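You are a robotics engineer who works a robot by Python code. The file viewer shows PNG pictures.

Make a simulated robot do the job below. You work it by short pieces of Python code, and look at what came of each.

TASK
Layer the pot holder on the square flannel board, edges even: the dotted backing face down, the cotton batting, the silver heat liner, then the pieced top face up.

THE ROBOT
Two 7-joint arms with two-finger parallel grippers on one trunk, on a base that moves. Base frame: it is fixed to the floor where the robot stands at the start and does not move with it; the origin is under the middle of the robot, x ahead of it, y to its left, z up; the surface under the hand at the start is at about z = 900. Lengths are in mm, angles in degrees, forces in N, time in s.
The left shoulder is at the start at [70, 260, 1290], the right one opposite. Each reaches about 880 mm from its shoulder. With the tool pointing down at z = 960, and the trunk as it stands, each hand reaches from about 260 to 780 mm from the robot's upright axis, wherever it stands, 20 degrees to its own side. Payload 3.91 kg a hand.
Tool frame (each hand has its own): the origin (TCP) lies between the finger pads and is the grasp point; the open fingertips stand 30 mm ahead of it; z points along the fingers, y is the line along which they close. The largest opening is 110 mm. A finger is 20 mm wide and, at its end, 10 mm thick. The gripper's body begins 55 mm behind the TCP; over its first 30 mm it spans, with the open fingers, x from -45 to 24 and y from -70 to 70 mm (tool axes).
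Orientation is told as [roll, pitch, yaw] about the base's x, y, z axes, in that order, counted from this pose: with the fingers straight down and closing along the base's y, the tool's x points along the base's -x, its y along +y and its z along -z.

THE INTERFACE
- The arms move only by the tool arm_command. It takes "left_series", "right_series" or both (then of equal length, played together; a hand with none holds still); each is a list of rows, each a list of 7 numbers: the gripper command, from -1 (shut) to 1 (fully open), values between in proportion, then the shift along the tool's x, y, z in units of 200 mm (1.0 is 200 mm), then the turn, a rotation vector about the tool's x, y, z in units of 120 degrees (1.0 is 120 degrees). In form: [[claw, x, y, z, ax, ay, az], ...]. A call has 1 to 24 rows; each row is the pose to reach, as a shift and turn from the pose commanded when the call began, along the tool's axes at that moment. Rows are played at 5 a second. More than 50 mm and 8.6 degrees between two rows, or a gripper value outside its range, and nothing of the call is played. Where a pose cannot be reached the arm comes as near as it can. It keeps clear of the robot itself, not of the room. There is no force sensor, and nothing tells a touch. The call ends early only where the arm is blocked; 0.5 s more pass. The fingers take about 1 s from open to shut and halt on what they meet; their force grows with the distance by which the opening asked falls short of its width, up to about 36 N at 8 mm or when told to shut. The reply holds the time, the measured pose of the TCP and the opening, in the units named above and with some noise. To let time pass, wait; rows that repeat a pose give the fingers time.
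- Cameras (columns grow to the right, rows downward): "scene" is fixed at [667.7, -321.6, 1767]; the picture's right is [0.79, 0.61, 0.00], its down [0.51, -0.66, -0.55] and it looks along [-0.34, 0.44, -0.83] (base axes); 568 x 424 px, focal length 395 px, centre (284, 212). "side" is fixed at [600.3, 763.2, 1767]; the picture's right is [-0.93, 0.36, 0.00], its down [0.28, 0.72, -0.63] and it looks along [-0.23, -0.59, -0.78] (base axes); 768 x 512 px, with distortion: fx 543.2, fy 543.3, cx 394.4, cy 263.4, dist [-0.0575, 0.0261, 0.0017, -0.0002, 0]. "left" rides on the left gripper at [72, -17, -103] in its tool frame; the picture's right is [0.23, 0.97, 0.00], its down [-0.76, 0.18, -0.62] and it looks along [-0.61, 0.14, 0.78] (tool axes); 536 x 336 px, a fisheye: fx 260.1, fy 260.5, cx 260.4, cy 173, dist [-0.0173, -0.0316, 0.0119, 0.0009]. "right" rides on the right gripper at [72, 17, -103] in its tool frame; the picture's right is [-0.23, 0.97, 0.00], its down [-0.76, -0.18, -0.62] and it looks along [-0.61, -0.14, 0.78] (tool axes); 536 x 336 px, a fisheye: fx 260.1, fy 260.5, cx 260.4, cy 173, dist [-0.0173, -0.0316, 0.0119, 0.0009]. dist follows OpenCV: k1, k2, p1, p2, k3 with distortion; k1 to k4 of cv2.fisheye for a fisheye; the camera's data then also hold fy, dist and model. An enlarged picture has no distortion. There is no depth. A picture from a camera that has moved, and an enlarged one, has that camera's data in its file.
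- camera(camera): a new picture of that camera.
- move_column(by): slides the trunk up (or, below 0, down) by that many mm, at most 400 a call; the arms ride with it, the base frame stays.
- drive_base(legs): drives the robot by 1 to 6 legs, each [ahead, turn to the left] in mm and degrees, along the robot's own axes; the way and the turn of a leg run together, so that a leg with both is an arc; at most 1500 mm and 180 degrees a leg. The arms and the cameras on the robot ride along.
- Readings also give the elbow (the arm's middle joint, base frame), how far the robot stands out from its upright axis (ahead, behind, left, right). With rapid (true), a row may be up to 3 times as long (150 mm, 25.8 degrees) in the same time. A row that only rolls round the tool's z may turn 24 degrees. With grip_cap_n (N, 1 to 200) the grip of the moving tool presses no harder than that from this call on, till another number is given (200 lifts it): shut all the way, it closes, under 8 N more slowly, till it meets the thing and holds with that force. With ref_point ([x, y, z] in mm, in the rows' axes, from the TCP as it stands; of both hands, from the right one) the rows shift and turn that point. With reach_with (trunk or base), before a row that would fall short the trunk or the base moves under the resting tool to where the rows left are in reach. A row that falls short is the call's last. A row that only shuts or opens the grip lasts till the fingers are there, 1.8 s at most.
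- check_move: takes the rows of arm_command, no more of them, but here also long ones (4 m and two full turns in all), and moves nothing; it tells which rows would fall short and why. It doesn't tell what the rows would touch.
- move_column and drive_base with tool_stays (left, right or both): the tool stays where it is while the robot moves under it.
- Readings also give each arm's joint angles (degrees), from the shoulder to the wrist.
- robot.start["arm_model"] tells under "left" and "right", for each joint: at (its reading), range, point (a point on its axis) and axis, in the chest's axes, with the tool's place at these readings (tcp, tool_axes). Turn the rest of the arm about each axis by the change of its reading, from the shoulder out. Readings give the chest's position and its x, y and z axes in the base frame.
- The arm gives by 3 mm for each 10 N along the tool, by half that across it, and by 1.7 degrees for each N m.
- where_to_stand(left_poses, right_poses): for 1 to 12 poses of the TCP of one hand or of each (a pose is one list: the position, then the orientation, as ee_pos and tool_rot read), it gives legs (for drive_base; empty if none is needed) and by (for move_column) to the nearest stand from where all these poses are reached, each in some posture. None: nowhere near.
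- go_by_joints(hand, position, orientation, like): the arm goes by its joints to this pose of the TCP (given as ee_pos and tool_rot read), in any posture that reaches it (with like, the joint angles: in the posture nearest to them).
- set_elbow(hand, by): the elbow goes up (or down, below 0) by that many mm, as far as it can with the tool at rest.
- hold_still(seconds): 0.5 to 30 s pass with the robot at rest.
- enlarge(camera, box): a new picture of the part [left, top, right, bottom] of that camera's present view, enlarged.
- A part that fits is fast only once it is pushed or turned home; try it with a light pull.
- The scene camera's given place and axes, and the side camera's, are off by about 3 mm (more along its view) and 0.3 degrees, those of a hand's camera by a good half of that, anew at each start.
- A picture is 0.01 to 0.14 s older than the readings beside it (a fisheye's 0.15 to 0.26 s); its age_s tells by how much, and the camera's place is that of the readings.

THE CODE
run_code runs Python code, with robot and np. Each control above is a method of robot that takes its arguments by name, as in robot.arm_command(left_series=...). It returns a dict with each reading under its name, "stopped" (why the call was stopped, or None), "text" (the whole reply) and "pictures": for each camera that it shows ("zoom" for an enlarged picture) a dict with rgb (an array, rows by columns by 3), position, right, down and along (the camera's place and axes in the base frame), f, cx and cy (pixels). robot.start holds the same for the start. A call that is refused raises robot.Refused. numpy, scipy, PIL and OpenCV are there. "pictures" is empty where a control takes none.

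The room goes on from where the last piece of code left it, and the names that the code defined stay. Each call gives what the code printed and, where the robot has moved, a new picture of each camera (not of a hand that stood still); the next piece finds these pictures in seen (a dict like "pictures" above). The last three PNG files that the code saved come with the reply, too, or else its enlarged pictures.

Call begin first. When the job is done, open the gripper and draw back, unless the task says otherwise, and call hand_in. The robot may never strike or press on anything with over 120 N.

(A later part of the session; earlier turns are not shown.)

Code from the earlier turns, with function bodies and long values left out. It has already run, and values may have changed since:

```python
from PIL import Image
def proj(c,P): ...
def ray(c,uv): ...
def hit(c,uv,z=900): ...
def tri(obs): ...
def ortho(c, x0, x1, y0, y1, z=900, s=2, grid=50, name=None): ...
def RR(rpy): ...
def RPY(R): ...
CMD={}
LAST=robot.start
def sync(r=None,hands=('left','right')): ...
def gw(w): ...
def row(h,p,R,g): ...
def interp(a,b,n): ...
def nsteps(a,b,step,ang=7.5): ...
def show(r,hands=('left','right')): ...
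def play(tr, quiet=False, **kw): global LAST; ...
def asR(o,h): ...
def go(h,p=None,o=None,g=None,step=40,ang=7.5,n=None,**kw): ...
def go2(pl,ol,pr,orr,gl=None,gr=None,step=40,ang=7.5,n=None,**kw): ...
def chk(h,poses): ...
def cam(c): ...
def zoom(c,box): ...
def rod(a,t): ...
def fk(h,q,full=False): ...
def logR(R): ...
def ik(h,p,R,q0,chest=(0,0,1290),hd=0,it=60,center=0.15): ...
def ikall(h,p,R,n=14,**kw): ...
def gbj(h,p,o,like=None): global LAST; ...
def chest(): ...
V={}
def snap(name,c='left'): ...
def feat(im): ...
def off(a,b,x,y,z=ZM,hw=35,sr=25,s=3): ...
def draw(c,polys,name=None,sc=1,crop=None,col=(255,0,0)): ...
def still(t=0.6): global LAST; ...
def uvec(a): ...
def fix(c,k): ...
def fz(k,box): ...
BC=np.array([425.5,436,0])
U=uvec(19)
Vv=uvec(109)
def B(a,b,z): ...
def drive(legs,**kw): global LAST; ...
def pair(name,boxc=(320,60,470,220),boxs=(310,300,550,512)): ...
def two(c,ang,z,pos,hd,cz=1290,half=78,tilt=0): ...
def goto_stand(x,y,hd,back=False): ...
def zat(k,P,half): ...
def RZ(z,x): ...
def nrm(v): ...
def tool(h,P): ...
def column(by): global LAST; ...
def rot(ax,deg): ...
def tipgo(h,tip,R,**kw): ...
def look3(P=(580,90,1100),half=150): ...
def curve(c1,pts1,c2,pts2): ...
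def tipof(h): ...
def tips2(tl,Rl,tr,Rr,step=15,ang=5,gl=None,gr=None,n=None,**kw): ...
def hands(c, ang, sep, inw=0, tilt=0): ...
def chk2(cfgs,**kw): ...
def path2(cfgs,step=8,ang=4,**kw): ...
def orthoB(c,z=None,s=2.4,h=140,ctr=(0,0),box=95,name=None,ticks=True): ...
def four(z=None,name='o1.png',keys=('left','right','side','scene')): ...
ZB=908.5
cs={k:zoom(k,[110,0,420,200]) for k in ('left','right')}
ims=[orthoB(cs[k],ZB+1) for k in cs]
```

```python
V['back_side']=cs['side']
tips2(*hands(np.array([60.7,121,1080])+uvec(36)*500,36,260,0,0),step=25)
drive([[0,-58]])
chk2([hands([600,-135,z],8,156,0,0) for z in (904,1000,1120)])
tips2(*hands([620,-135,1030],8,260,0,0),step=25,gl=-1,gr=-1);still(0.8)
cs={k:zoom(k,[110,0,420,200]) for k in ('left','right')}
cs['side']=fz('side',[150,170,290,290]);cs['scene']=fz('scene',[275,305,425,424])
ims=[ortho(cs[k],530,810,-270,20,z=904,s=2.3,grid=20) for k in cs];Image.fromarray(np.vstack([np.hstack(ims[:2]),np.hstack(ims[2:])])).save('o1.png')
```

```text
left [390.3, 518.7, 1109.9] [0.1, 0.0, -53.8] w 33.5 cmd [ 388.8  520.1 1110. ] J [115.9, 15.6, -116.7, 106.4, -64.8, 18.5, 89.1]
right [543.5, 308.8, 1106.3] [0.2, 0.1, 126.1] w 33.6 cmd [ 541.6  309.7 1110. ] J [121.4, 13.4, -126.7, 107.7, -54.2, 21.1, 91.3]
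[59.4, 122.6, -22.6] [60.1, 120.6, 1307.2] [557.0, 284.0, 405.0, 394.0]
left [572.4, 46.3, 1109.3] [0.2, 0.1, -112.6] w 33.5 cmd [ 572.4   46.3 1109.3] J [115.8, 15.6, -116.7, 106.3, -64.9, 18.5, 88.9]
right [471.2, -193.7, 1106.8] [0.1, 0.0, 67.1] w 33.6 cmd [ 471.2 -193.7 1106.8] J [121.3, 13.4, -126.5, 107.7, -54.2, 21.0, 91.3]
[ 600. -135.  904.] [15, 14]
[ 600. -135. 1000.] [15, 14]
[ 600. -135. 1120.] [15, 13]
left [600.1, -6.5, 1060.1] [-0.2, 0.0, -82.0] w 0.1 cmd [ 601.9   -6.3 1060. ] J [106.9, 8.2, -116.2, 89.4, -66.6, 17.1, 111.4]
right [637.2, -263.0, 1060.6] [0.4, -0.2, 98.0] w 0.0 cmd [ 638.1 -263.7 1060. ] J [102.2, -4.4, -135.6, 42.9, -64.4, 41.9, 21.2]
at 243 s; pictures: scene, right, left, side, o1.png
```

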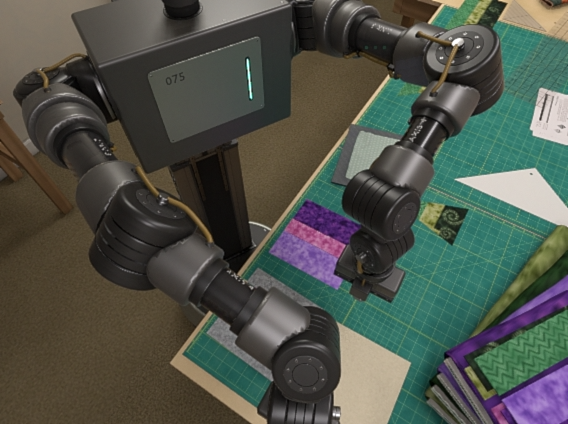

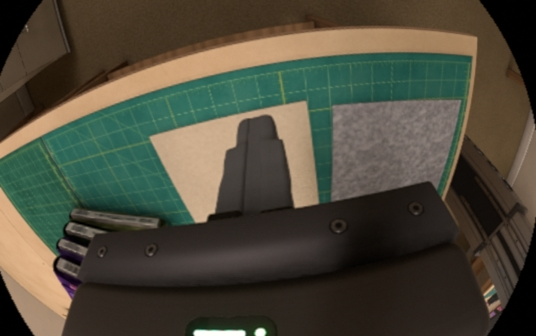

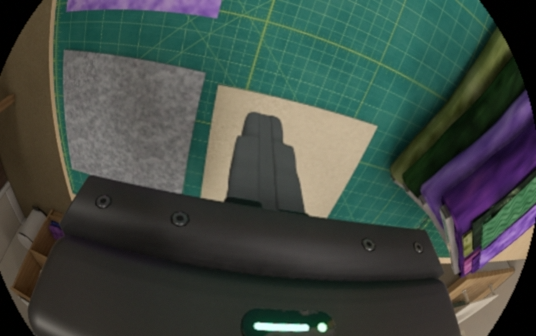

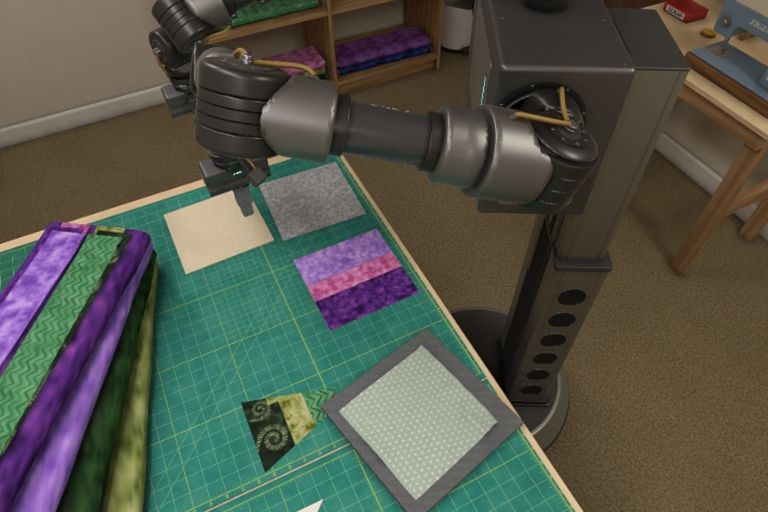

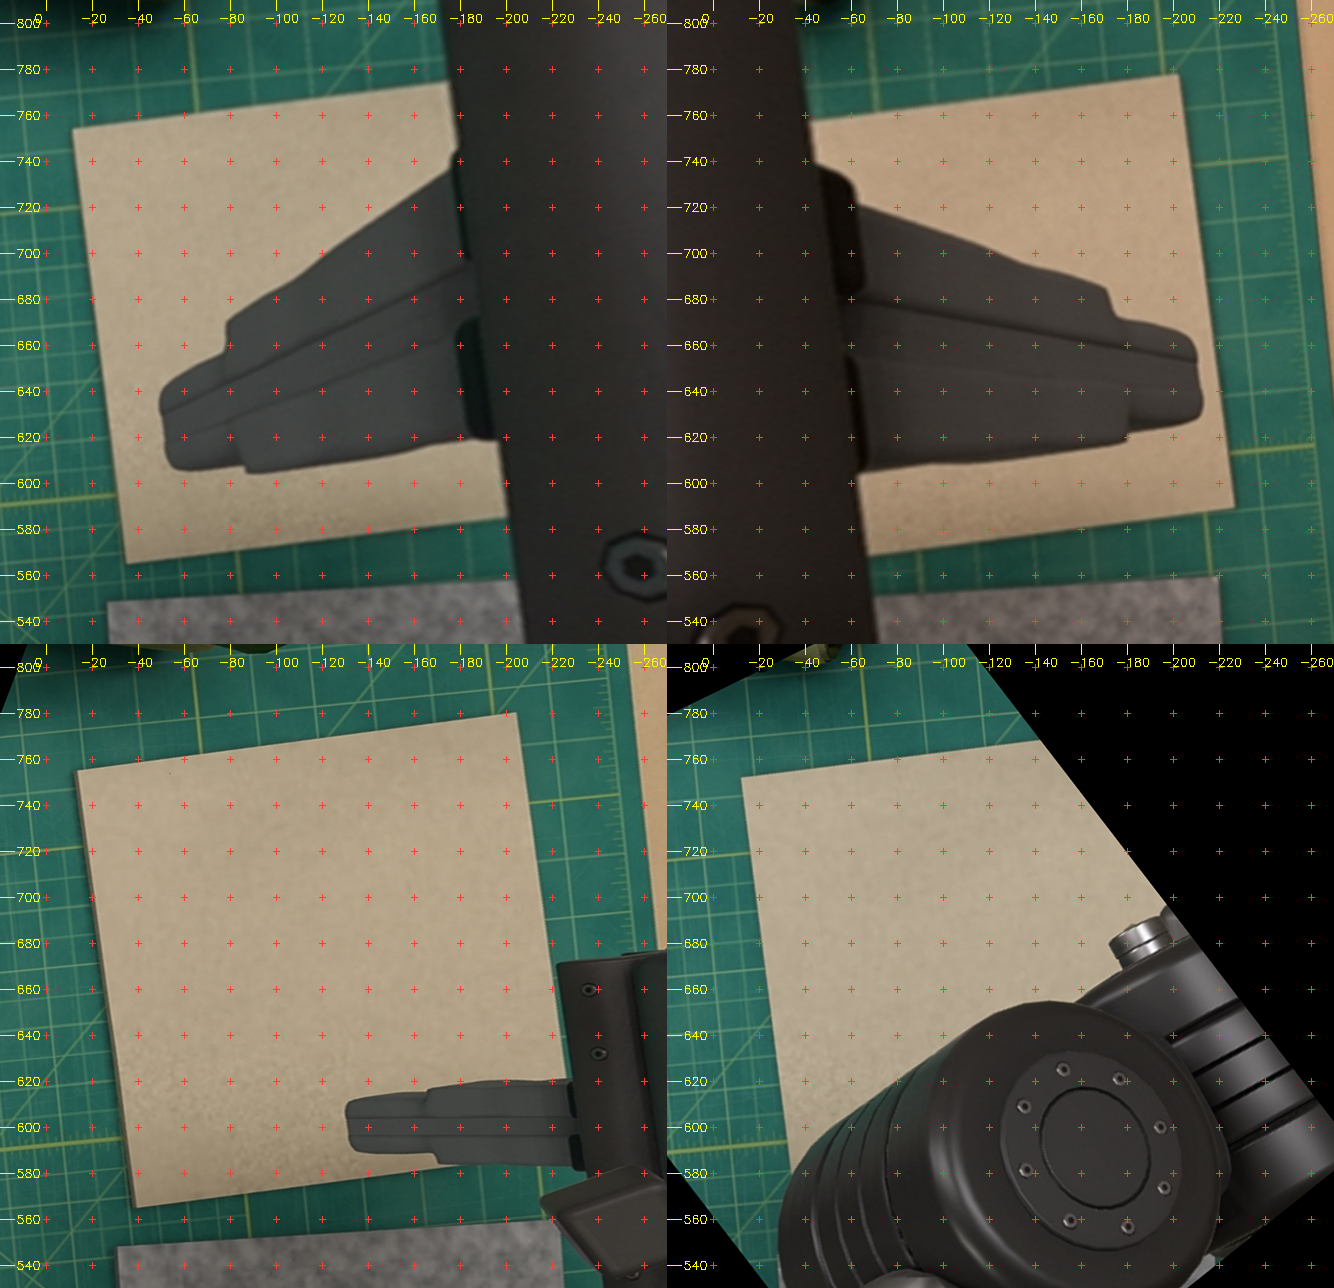

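```python
def meas(h): return np.array(LAST[h+'_ee_pos'],float)
def mtip(h): return meas(h)+30*RR(LAST[h+'_tool_rot'])[:,2]
def settle2(cfg,it=2,tol=0.7):
    tl,Rl,tr,Rr=cfg
    for _ in range(it):
        still(0.5);el=tl-mtip('left');er=tr-mtip('right')
        if max(np.abs(el).max(),np.abs(er).max())<tol: break
        go2(CMD['left'][0]+0.8*el,None,CMD['right'][0]+0.8*er,None,n=2,quiet=True)
    print('err',np.round(mtip('left')-tl,1),np.round(mtip('right')-tr,1))
def press2(zexp,extra=2.0,step=1.2):
    # lower both hands until each has stopped near the expected fingertip height and is commanded 'extra' mm deeper
    done={'left':False,'right':False};prev={h:mtip(h)[2] for h in done};stall={h:0 for h in done}
    for i in range(12):
        go2(CMD['left'][0]-[0,0,0 if done['left'] else step],None,CMD['right'][0]-[0,0,0 if done['right'] else step],None,n=2,quiet=True)
        s=''
        for h in done:
            z=mtip(h)[2]
            if not done[h]:
                if z<zexp+1.5: stall[h]=stall[h]+step-(prev[h]-z) if prev[h]-z<0.8*step else 0
                if stall[h]>=extra: done[h]=True
            prev[h]=z;s+=' %s z %.1f cmd %.1f st %.1f'%(h,z,tipof(h)[2],stall[h])
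        print(s)
        if all(done.values()): break
ANG=7.2;E=np.array([577,-131,0.]);G=E+uvec(ANG)*26
cfg=hands(G+[0,0,950],ANG,152)
tips2(*cfg,step=20,gl=gw(40),gr=gw(40))
cfg=hands(G+[0,0,911],ANG,152);tips2(*cfg,step=10);settle2(cfg)
a=zoom('left',[170,20,370,200]);b=zoom('right',[150,20,350,200])
Image.fromarray(np.hstack([ortho(a,550,650,-90,-10,z=904.5,s=6,grid=10),ortho(b,560,660,-250,-170,z=904.5,s=6,grid=10)])).save('o1.png')
print(mtip('left'),mtip('right'))
```

```text
left [590.8, -51.5, 980.8] [-0.2, 0.3, -82.7] w 40.2 cmd [593.3 -52.3 980. ] J [97.6, -0.1, -119.9, 77.8, -62.2, 13.8, 109.3]
right [611.3, -204.1, 980.4] [0.4, -0.1, 97.5] w 40.1 cmd [ 612.3 -203.1  980. ] J [95.6, -2.4, -125.7, 55.8, -62.3, 24.4, 32.3]
left [592.9, -52.5, 940.6] [-0.2, 0.3, -82.7] w 40.2 cmd [593.3 -52.3 941. ] J [93.1, -1.2, -121.5, 74.0, -60.3, 11.6, 107.3]
right [613.2, -203.6, 942.3] [0.4, -0.1, 97.6] w 40.1 cmd [ 612.3 -203.1  941. ] J [91.2, -3.7, -127.3, 51.6, -60.1, 23.4, 31.0]
err [-0.4 -0.  -0.3] [-0.6  0.7 -0.2]
[592.87617022 -52.35750139 910.700594  ] [ 611.6855198  -202.47542648  910.80077677]
at 247 s; pictures: scene, right, left, side, o1.png
```

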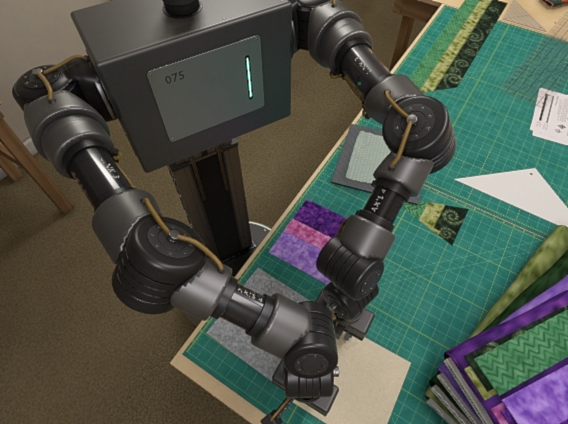

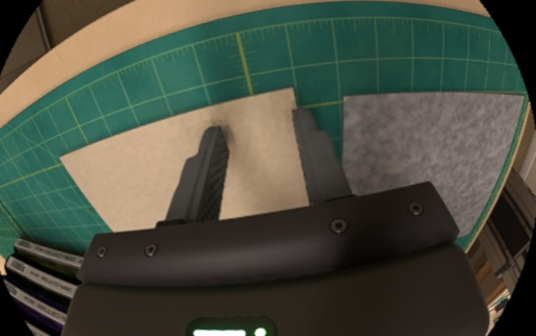

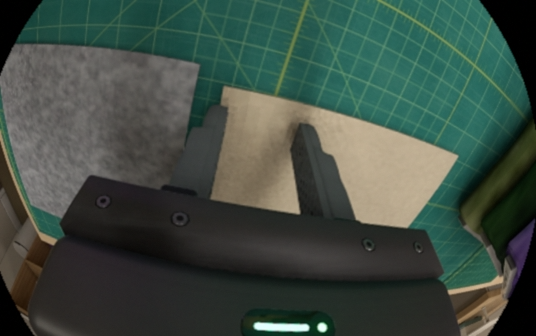

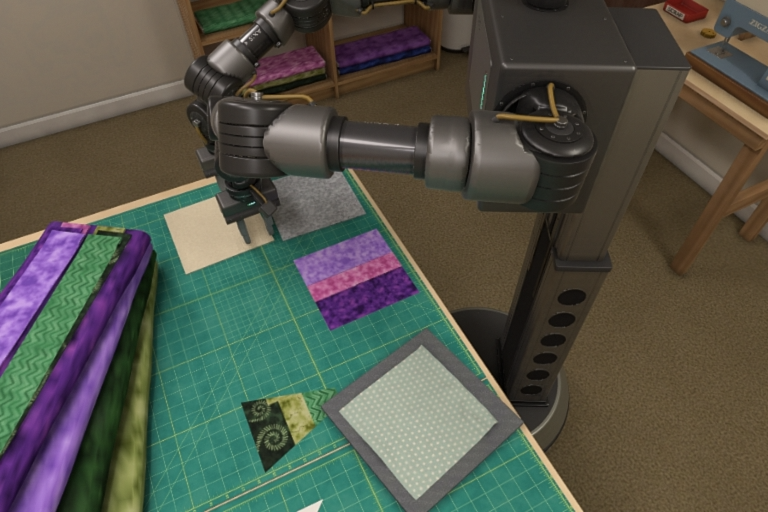

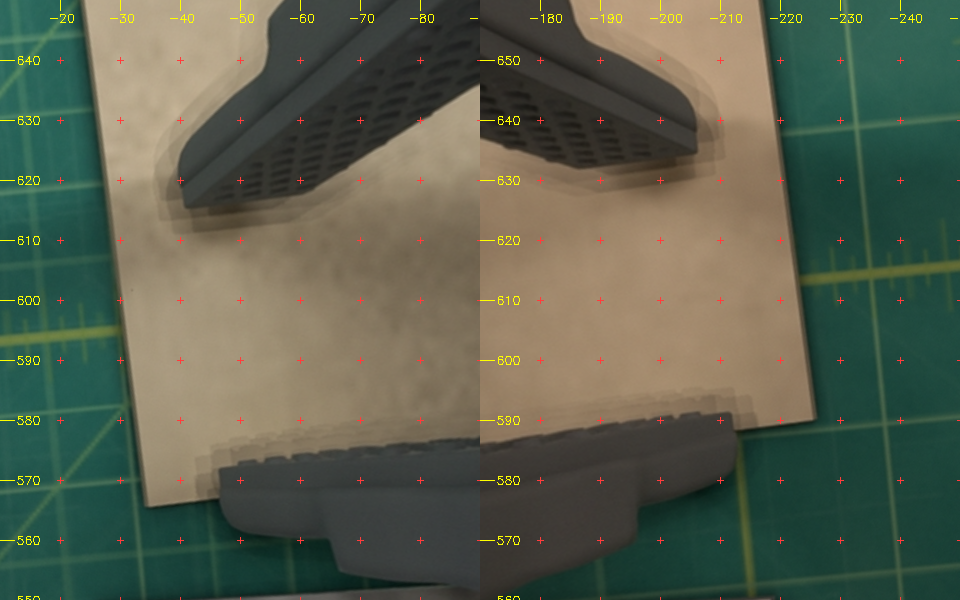

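```python
d=uvec(ANG)*2.3
go2(CMD['left'][0]+d-[0,0,3],None,CMD['right'][0]+d-[0,0,3],None,n=2)
press2(904.5)
PG=dict(l=mtip('left'),r=mtip('right'));print(PG)
def closeslow(ws=(34,28,22,16,10)):
    tr={h:[(CMD[h][0],CMD[h][1],g) for g in [gw(w) for w in ws for _ in range(2)]+[-1]*3] for h in ('left','right')}
    return play(tr)
closeslow();still(0.6)
a=zoom('left',[170,20,370,200]);b=zoom('right',[150,20,350,200])
Image.fromarray(np.hstack([a['rgb'],b['rgb']])).save('o1.png')
```

```text
left [594.2, -51.2, 937.6] [-0.2, 0.3, -82.7] w 40.2 cmd [595.9 -52.  938.3] J [92.9, -1.1, -121.7, 73.6, -60.1, 11.6, 107.0]
right [613.9, -203.1, 938.0] [0.5, -0.1, 97.6] w 40.1 cmd [ 614.2 -202.1  937. ] J [90.6, -4.2, -127.8, 50.2, -59.9, 23.9, 30.5]
 left z 906.4 cmd 907.1 st 0.0 right z 906.3 cmd 905.8 st 0.0
 left z 906.4 cmd 905.9 st 0.0 right z 904.8 cmd 904.6 st 0.0
 left z 905.1 cmd 904.7 st 0.0 right z 904.4 cmd 903.4 st 0.8
 left z 904.8 cmd 903.5 st 0.9 right z 904.1 cmd 902.2 st 1.7
 left z 904.6 cmd 902.3 st 1.9 right z 903.8 cmd 901.0 st 2.6
 left z 904.7 cmd 901.1 st 3.2 right z 903.9 cmd 901.0 st 2.6
{'l': array([593.94558852, -52.24164945, 904.70009139]), 'r': array([ 613.11330615, -202.80387073,  903.90018277])}
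left [593.8, -52.3, 934.7] [0.0, 0.0, -83.1] w 8.2 cmd [595.9 -52.  931.1] J [92.3, -1.2, -121.8, 73.2, -59.8, 10.9, 106.3]
right [613.3, -202.4, 933.9] [-0.1, -0.2, 97.1] w 8.4 cmd [ 614.2 -202.1  931. ] J [90.0, -3.9, -127.4, 50.2, -59.5, 23.1, 30.8]
at 258 s; pictures: scene, right, left, side, o1.png
```

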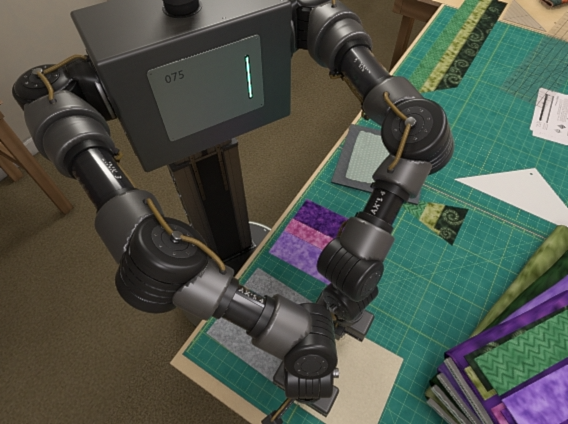

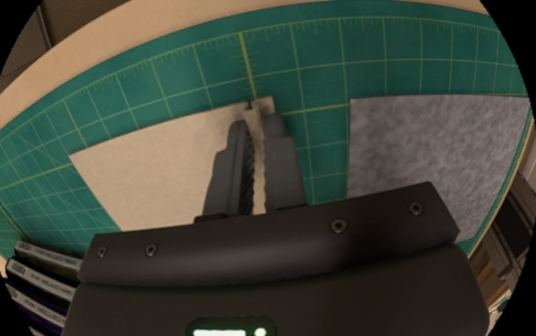

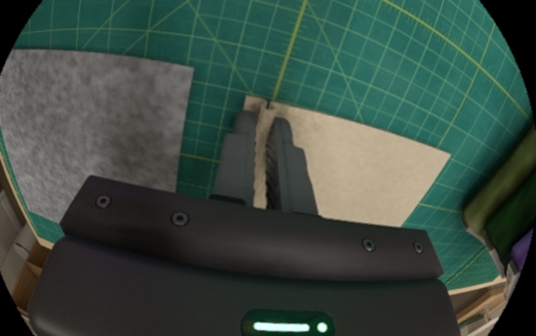

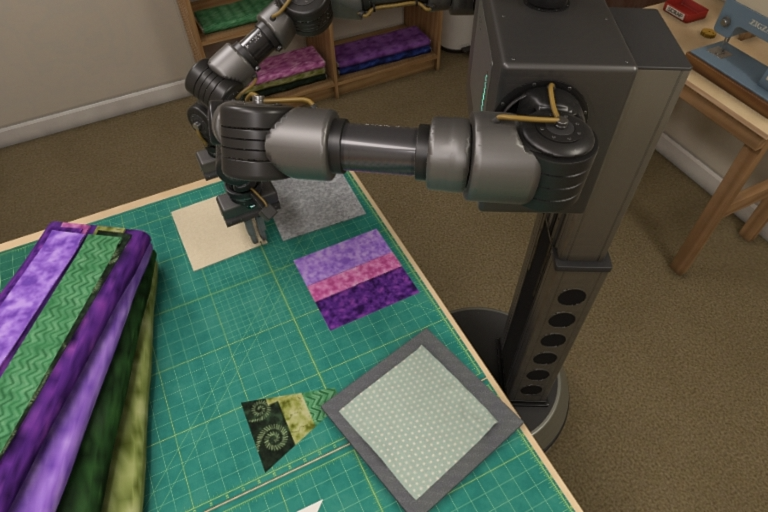

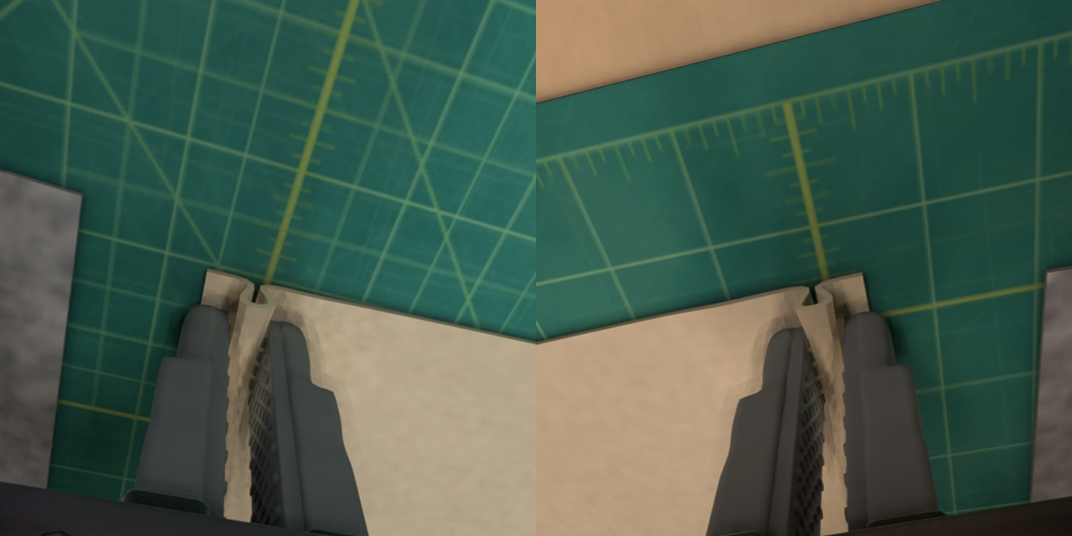

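```python
zl=zoom('left',[400,110,500,210]);zr=zoom('right',[20,110,120,210])
cl=hit(seen['left'],(450,155),904.5);cr=hit(seen['right'],(69,154),904.5)
print((cl-mtip('left'))@uvec(ANG),(cr-mtip('right'))@uvec(ANG),(cl-mtip('left'))@uvec(ANG+90),(cr-mtip('right'))@uvec(ANG+90))
G0=(mtip('left')+mtip('right'))/2;SEP=np.linalg.norm((mtip('left')-mtip('right'))[:2]);print(G0,SEP)
G0[2]=0
path2([hands(G0+uvec(ANG)*a+[0,0,z],ANG,SEP) for a,z in [(0,912),(3,940),(15,990),(25,1040),(10,1100)]],step=10);still(1)
a=zoom('left',[150,0,400,200]);b=zoom('right',[120,0,370,200])
Image.fromarray(np.hstack([a['rgb'],b['rgb']])).save('o1.png')
```

```text
147.3941251107918 147.32497406302943 19.09942859909338 -21.858540928302922
[ 603.56950744 -127.29480593  904.30011423] 151.25692304001868
left [603.4, -51.6, 1129.8] [-0.1, 0.1, -83.1] w 8.1 cmd [ 604.  -51. 1130.] J [113.3, 1.5, -115.2, 79.5, -70.0, 27.4, 107.2]
right [621.9, -202.0, 1129.9] [0.1, -0.3, 97.2] w 8.3 cmd [ 623.  -201.1 1130. ] J [109.8, -3.9, -123.7, 53.5, -73.0, 36.8, 27.2]
at 264 s; pictures: scene, right, left, side, o1.png
```

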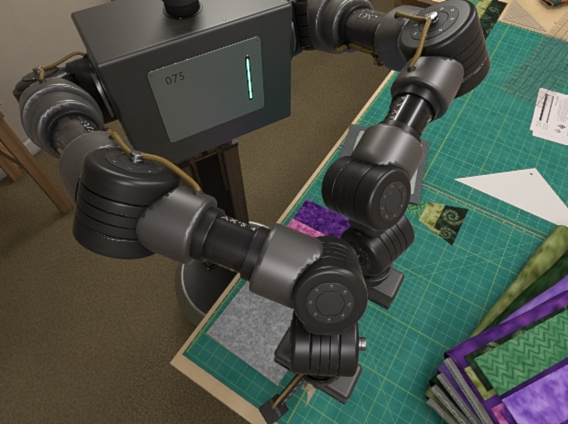

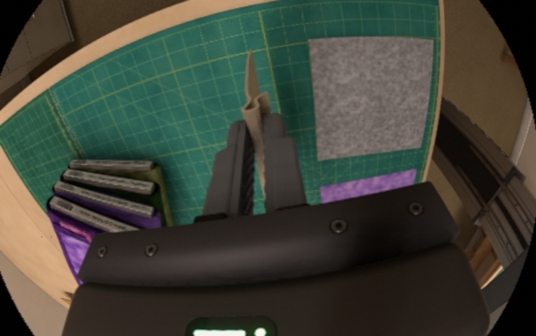

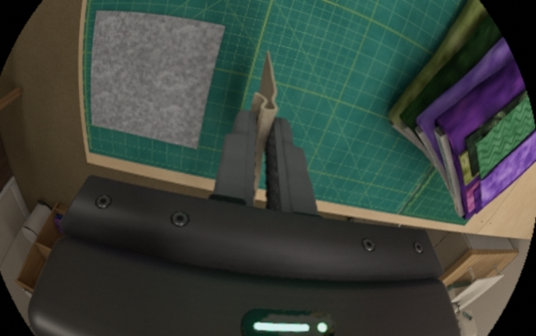

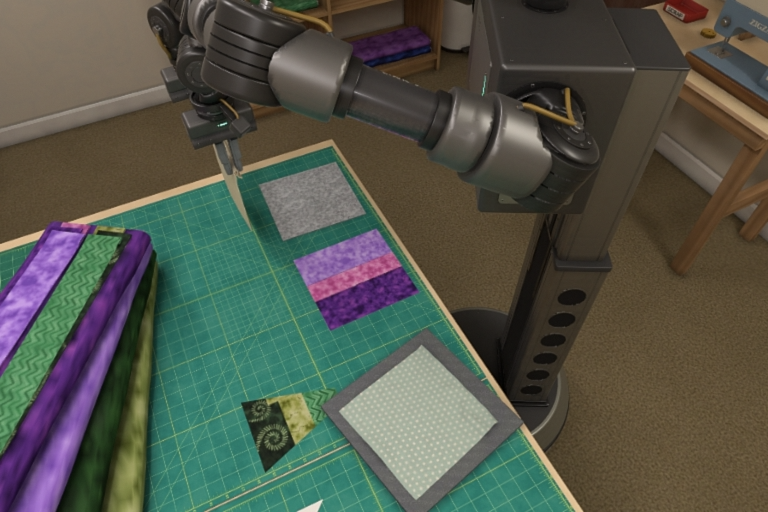

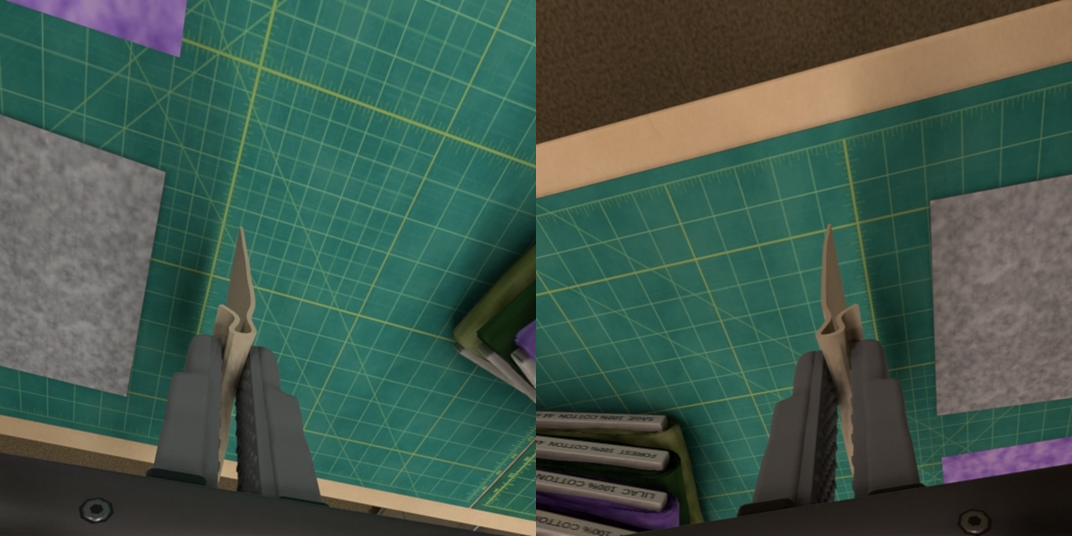

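```python
SC=B(6,0,0);SA=19.8
def S(a,b,z): return SC+uvec(SA)*a+uvec(SA+90)*b+np.array([0,0,z])
c0=np.array([60.1,120.6,1110])+uvec(-22.6)*540
tips2(*hands(c0,-22.6-10,SEP),step=15,ang=4)
drive([[0,59]])
print(np.linalg.norm(mtip('left')-mtip('right')))
chk2([hands(S(a,0,z),SA,SEP) for a,z in [(103,1075),(0,975),(-52,912),(-70,912)]])
cfg=hands(S(103,0,1075),SA,SEP);tips2(*cfg,step=12,ang=4);settle2(cfg);still(1)
BX=dict(boxc=(315,70,465,215),boxs=(310,280,550,512))
cs={k:zoom(k,[130,0,400,200]) for k in ('left','right')}
Image.fromarray(np.hstack([cs[k]['rgb'] for k in cs])).save('o1.png');pair('o2.png',**BX)
```

```text
left [597.9, -22.4, 1140.5] [-0.1, -0.1, -122.6] w 8.1 cmd [ 599.4  -23.2 1140. ] J [117.8, 5.0, -119.1, 87.8, -64.5, 28.8, 72.2]
right [517.0, -150.2, 1139.3] [-0.1, -0.1, 57.4] w 8.0 cmd [ 517.9 -150.6 1140. ] J [116.0, 8.0, -112.7, 94.4, -69.2, 24.1, 95.7]
[61.1, 117.5, 35.8] [61.0, 120.6, 1306.1] [612.0, 284.0, 338.0, 352.0]
left [465.8, 503.8, 1138.6] [-0.3, -0.2, -64.1] w 8.2 cmd [ 465.8  503.8 1138.6] J [117.7, 5.1, -119.1, 87.7, -64.6, 28.8, 72.2]
right [532.2, 367.4, 1139.0] [-0.1, -0.1, 115.7] w 8.1 cmd [ 532.2  367.4 1139. ] J [115.9, 8.1, -112.7, 94.2, -69.2, 24.1, 95.4]
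151.54738033568896
[ 528.  473. 1075.] [15, 16]
[431. 438. 975.] [17, 17]
[382. 420. 912.] [17, 16]
[365. 414. 912.] [17, 16]
left [501.8, 543.2, 1107.1] [0.4, 0.0, -70.3] w 8.2 cmd [ 502.5  544.  1105. ] J [113.2, 1.6, -125.8, 74.0, -61.7, 31.3, 57.2]
right [553.6, 403.8, 1104.8] [-0.1, -0.1, 109.8] w 8.1 cmd [ 553.7  401.7 1105. ] J [111.0, 3.0, -115.5, 81.9, -68.7, 23.9, 94.7]
err [-1.3  1.3 -0.3] [-0.3  0.4  0.7]
at 277 s; pictures: scene, right, left, side, o1.png, o2.png
```

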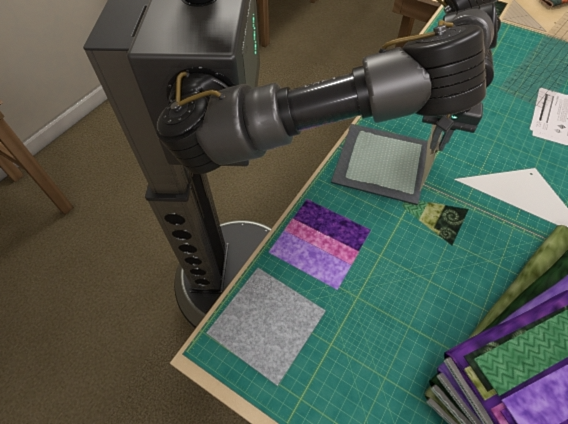

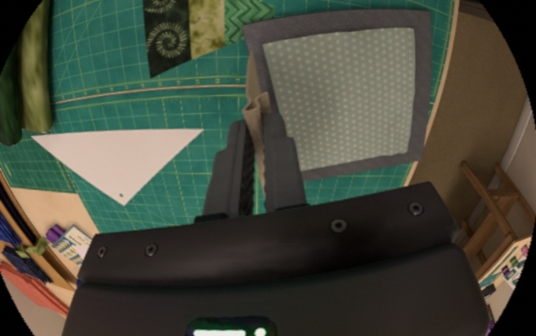

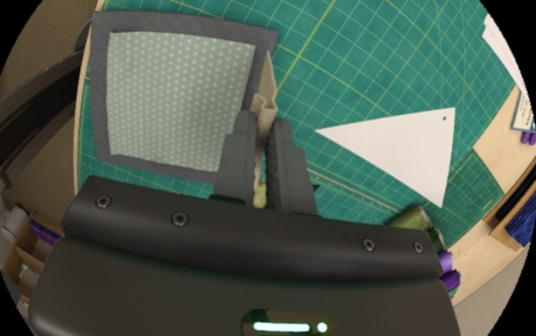

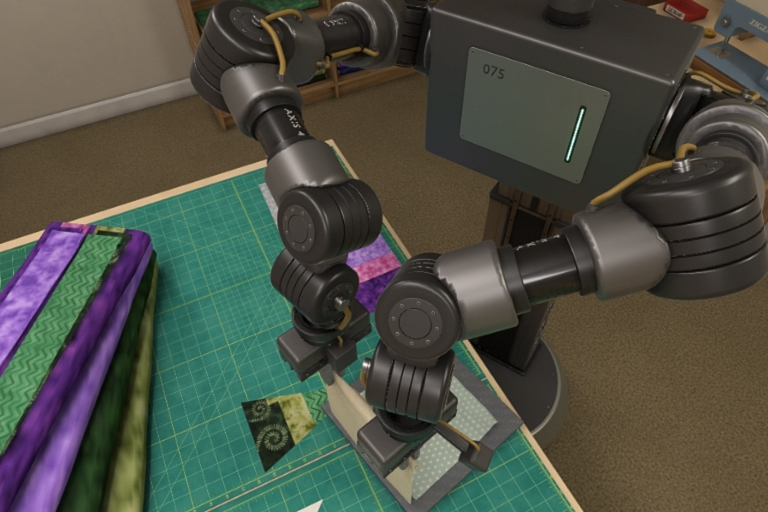

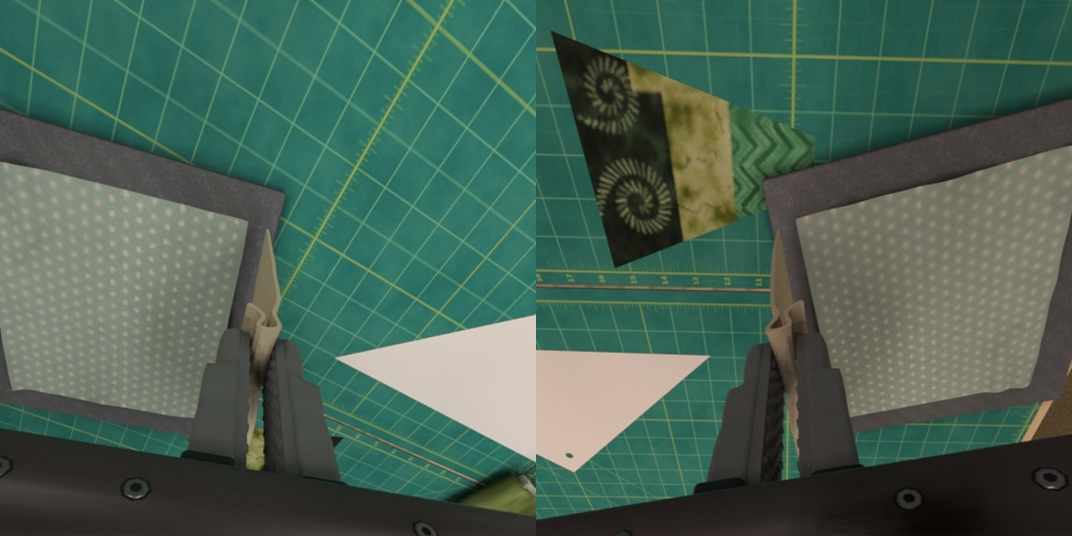

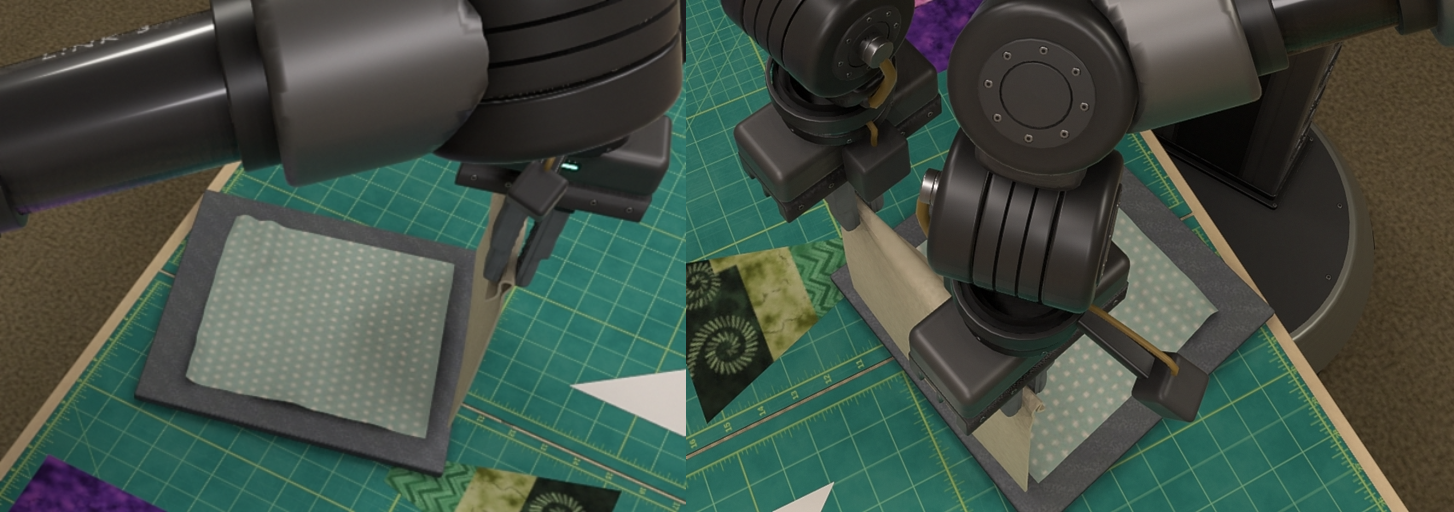

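```python
def toS(P):
    d=np.array(P)-SC;return np.round([d@uvec(SA),d@uvec(SA+90),P[2]],1)
a,b=fz('scene',BX['boxc']),fz('side',BX['boxs']);k=424/512
for o in ([(cs['left'],(267,231)),(b,(342,490))],[(cs['right'],(243,230)),(a,(451*k,419*k))],
          [(cs['left'],(248,220)),(b,(348,481)),(a,(454*k,264*k))],[(cs['right'],(260,218)),(a,(426*k,438*k))]):
    P,res=tri(o);print(toS(P),res)
print(toS(hit(cs['left'],(248,220),909)),toS(hit(cs['right'],(260,218),909)))
print(toS(mtip('left')),toS(mtip('right')))
```

```text
[106.8  98.8 939.8] [array([ 0.6, -2.4]), array([-1.4, -1.9])]
[106.5 -96.7 940.6] [array([ 0.4, -0.1]), array([0.3, 0. ])]
[ 94.1  94.  909.2] [array([-0.3,  1.9]), array([0.6, 1.7]), array([-0.4, -0.3])]
[ 95.5 -95.9 911.5] [array([-0.3, -0. ]), array([-0.2, -0.1])]
[ 94.1  95.2 909. ] [ 95.4 -95.4 909. ]
[ 102.3   77.3 1074.7] [ 102.9  -75.3 1075.6]
at 277 s; pictures: 319_zoom.png, 320_zoom.png
```

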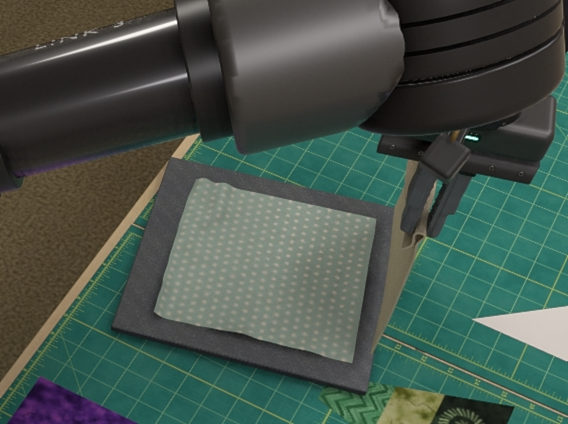

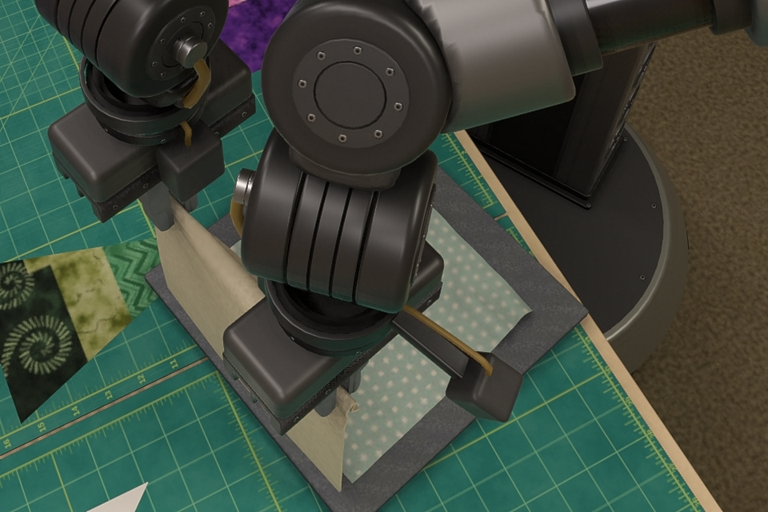

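```python
ZS=909
def orthoS(c,z,s=2.6,h=125,ctr=(0,0)):
    global BC,U,Vv
    sv=(BC,U,Vv);BC,U,Vv=SC,uvec(SA),uvec(SA+90)
    try: return orthoB(c,z,s,h,ctr)
    finally: BC,U,Vv=sv
def corners_view(z,name='o1.png',a=95):
    # close views of the far corners from the hand cameras
    ims=[];out={}
    for h,sg in (('left',1),('right',-1)):
        c=zat(h,S(a,sg*95,z),45);out[h]=c;ims.append(orthoS(c,z,s=8,h=35,ctr=(a-10,sg*85)))
    Image.fromarray(np.hstack(ims)).save(name);return out
path2([hands(S(a,0,z),SA,SEP) for a,z in [(95,1055)]],step=6);still(1)
path2([hands(S(a,0,z),SA,SEP) for a,z in [(92,1048),(84,1042),(65,1031),(45,1014)]],step=6);still(0.6)
cs=corners_view(ZS+2);pair('o2.png',**BX)
```

```text
left [493.9, 540.6, 1084.6] [0.2, 0.0, -70.2] w 8.2 cmd [ 494.9  541.3 1085. ] J [111.3, 3.0, -125.0, 77.2, -61.0, 27.7, 58.9]
right [546.4, 399.6, 1085.8] [-0.1, -0.1, 109.8] w 8.2 cmd [ 546.2  399.  1085. ] J [109.0, 3.4, -115.2, 84.0, -67.9, 21.2, 96.4]
left [449.2, 524.9, 1044.1] [0.5, 0.0, -70.1] w 8.2 cmd [ 447.9  524.4 1044. ] J [109.1, 7.9, -124.1, 91.4, -58.1, 17.8, 67.1]
right [500.1, 382.8, 1042.8] [-0.1, -0.1, 109.7] w 8.2 cmd [ 499.1  382.  1044. ] J [105.2, 3.7, -114.2, 94.4, -65.7, 13.2, 106.3]
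at 283 s; pictures: scene, right, left, side, o1.png, o2.png
```

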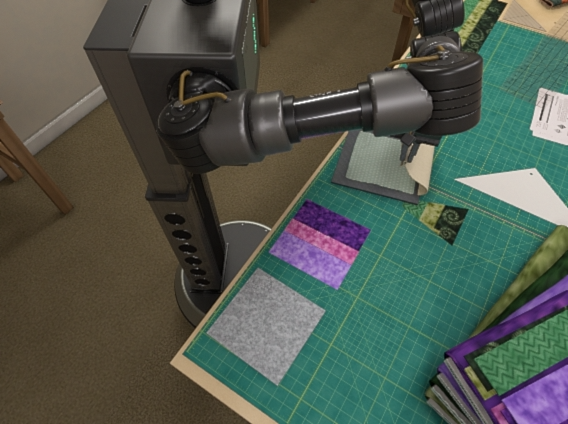

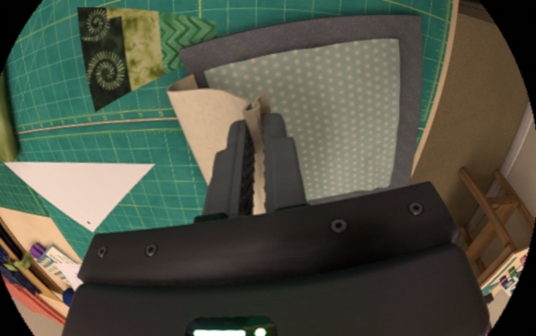

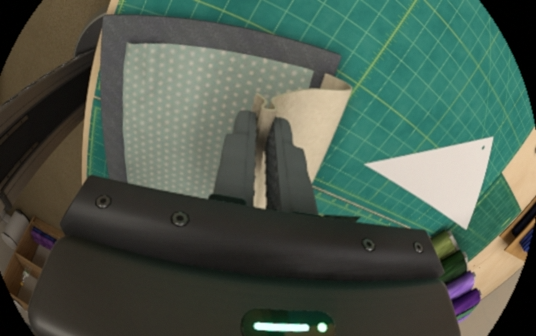

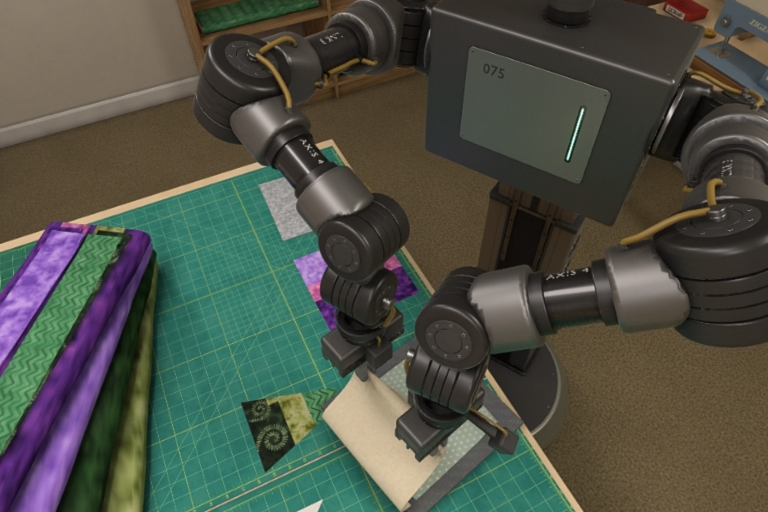

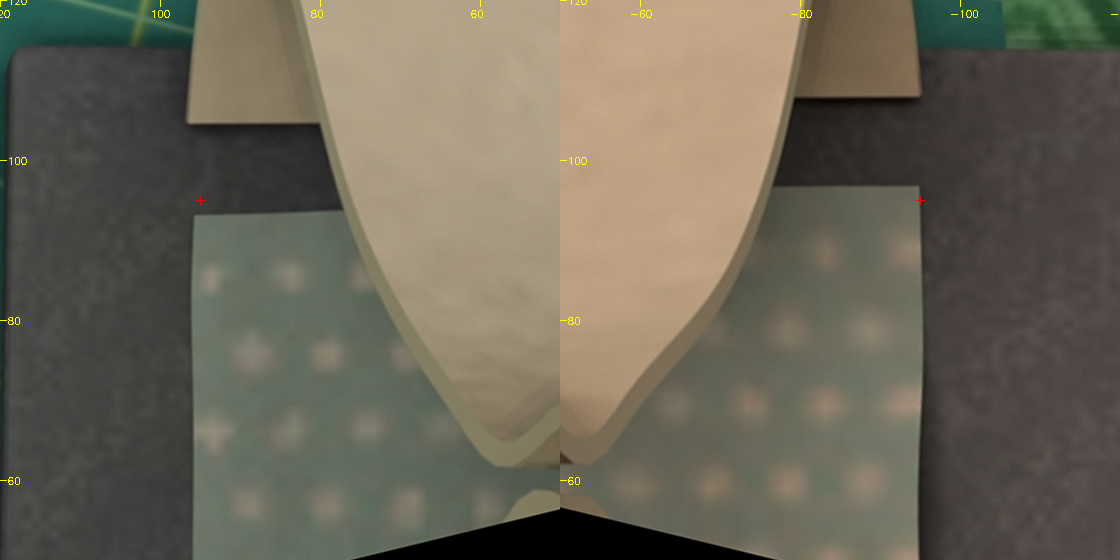

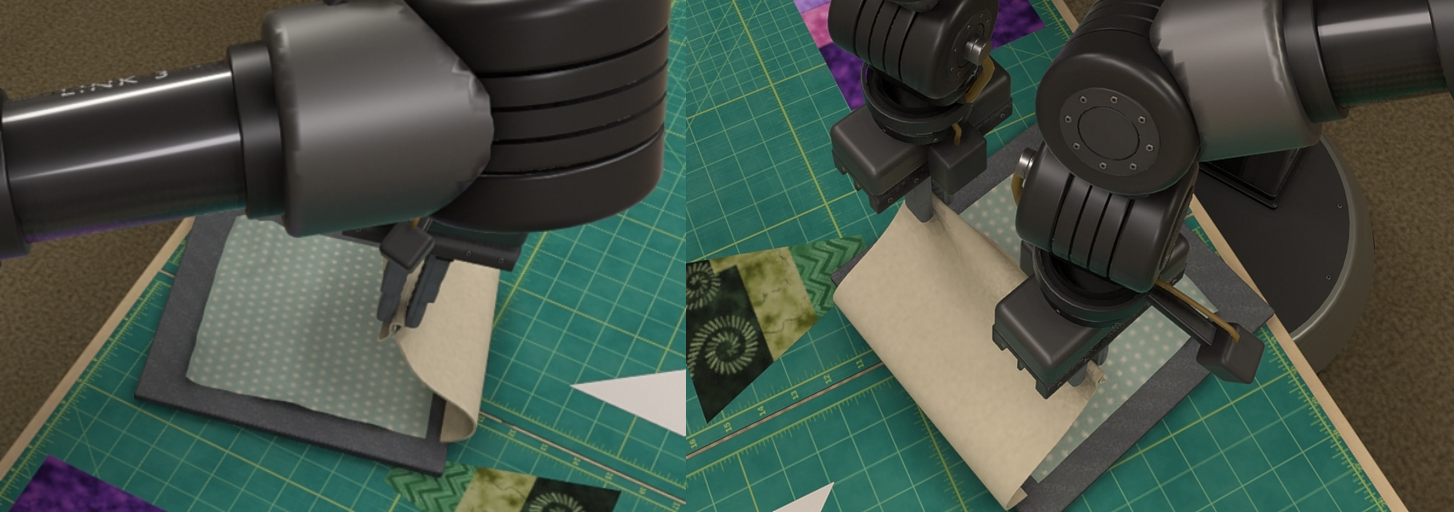

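```python
path2([hands(S(a,0,z),SA,SEP) for a,z in [(70,1042),(90,1065),(97,1085)]],step=10);still(1.2)
cs={k:zoom(k,[190,0,330,140]) for k in ('left','right')}
Image.fromarray(np.hstack([cs[k]['rgb'] for k in cs])).save('o1.png');a,b=pair('o2.png',boxc=(385,120,465,215),boxs=(350,420,450,512))
```

```text
left [495.1, 540.0, 1118.1] [0.5, 0.0, -70.1] w 8.2 cmd [ 496.8  542.  1115. ] J [114.3, 2.7, -124.5, 76.5, -62.6, 30.8, 58.0]
right [548.2, 401.0, 1115.0] [-0.1, -0.1, 109.7] w 8.2 cmd [ 548.1  399.7 1115. ] J [111.7, 3.6, -114.0, 83.4, -70.0, 23.9, 95.5]
at 287 s; pictures: scene, right, left, side, o1.png, o2.png
```

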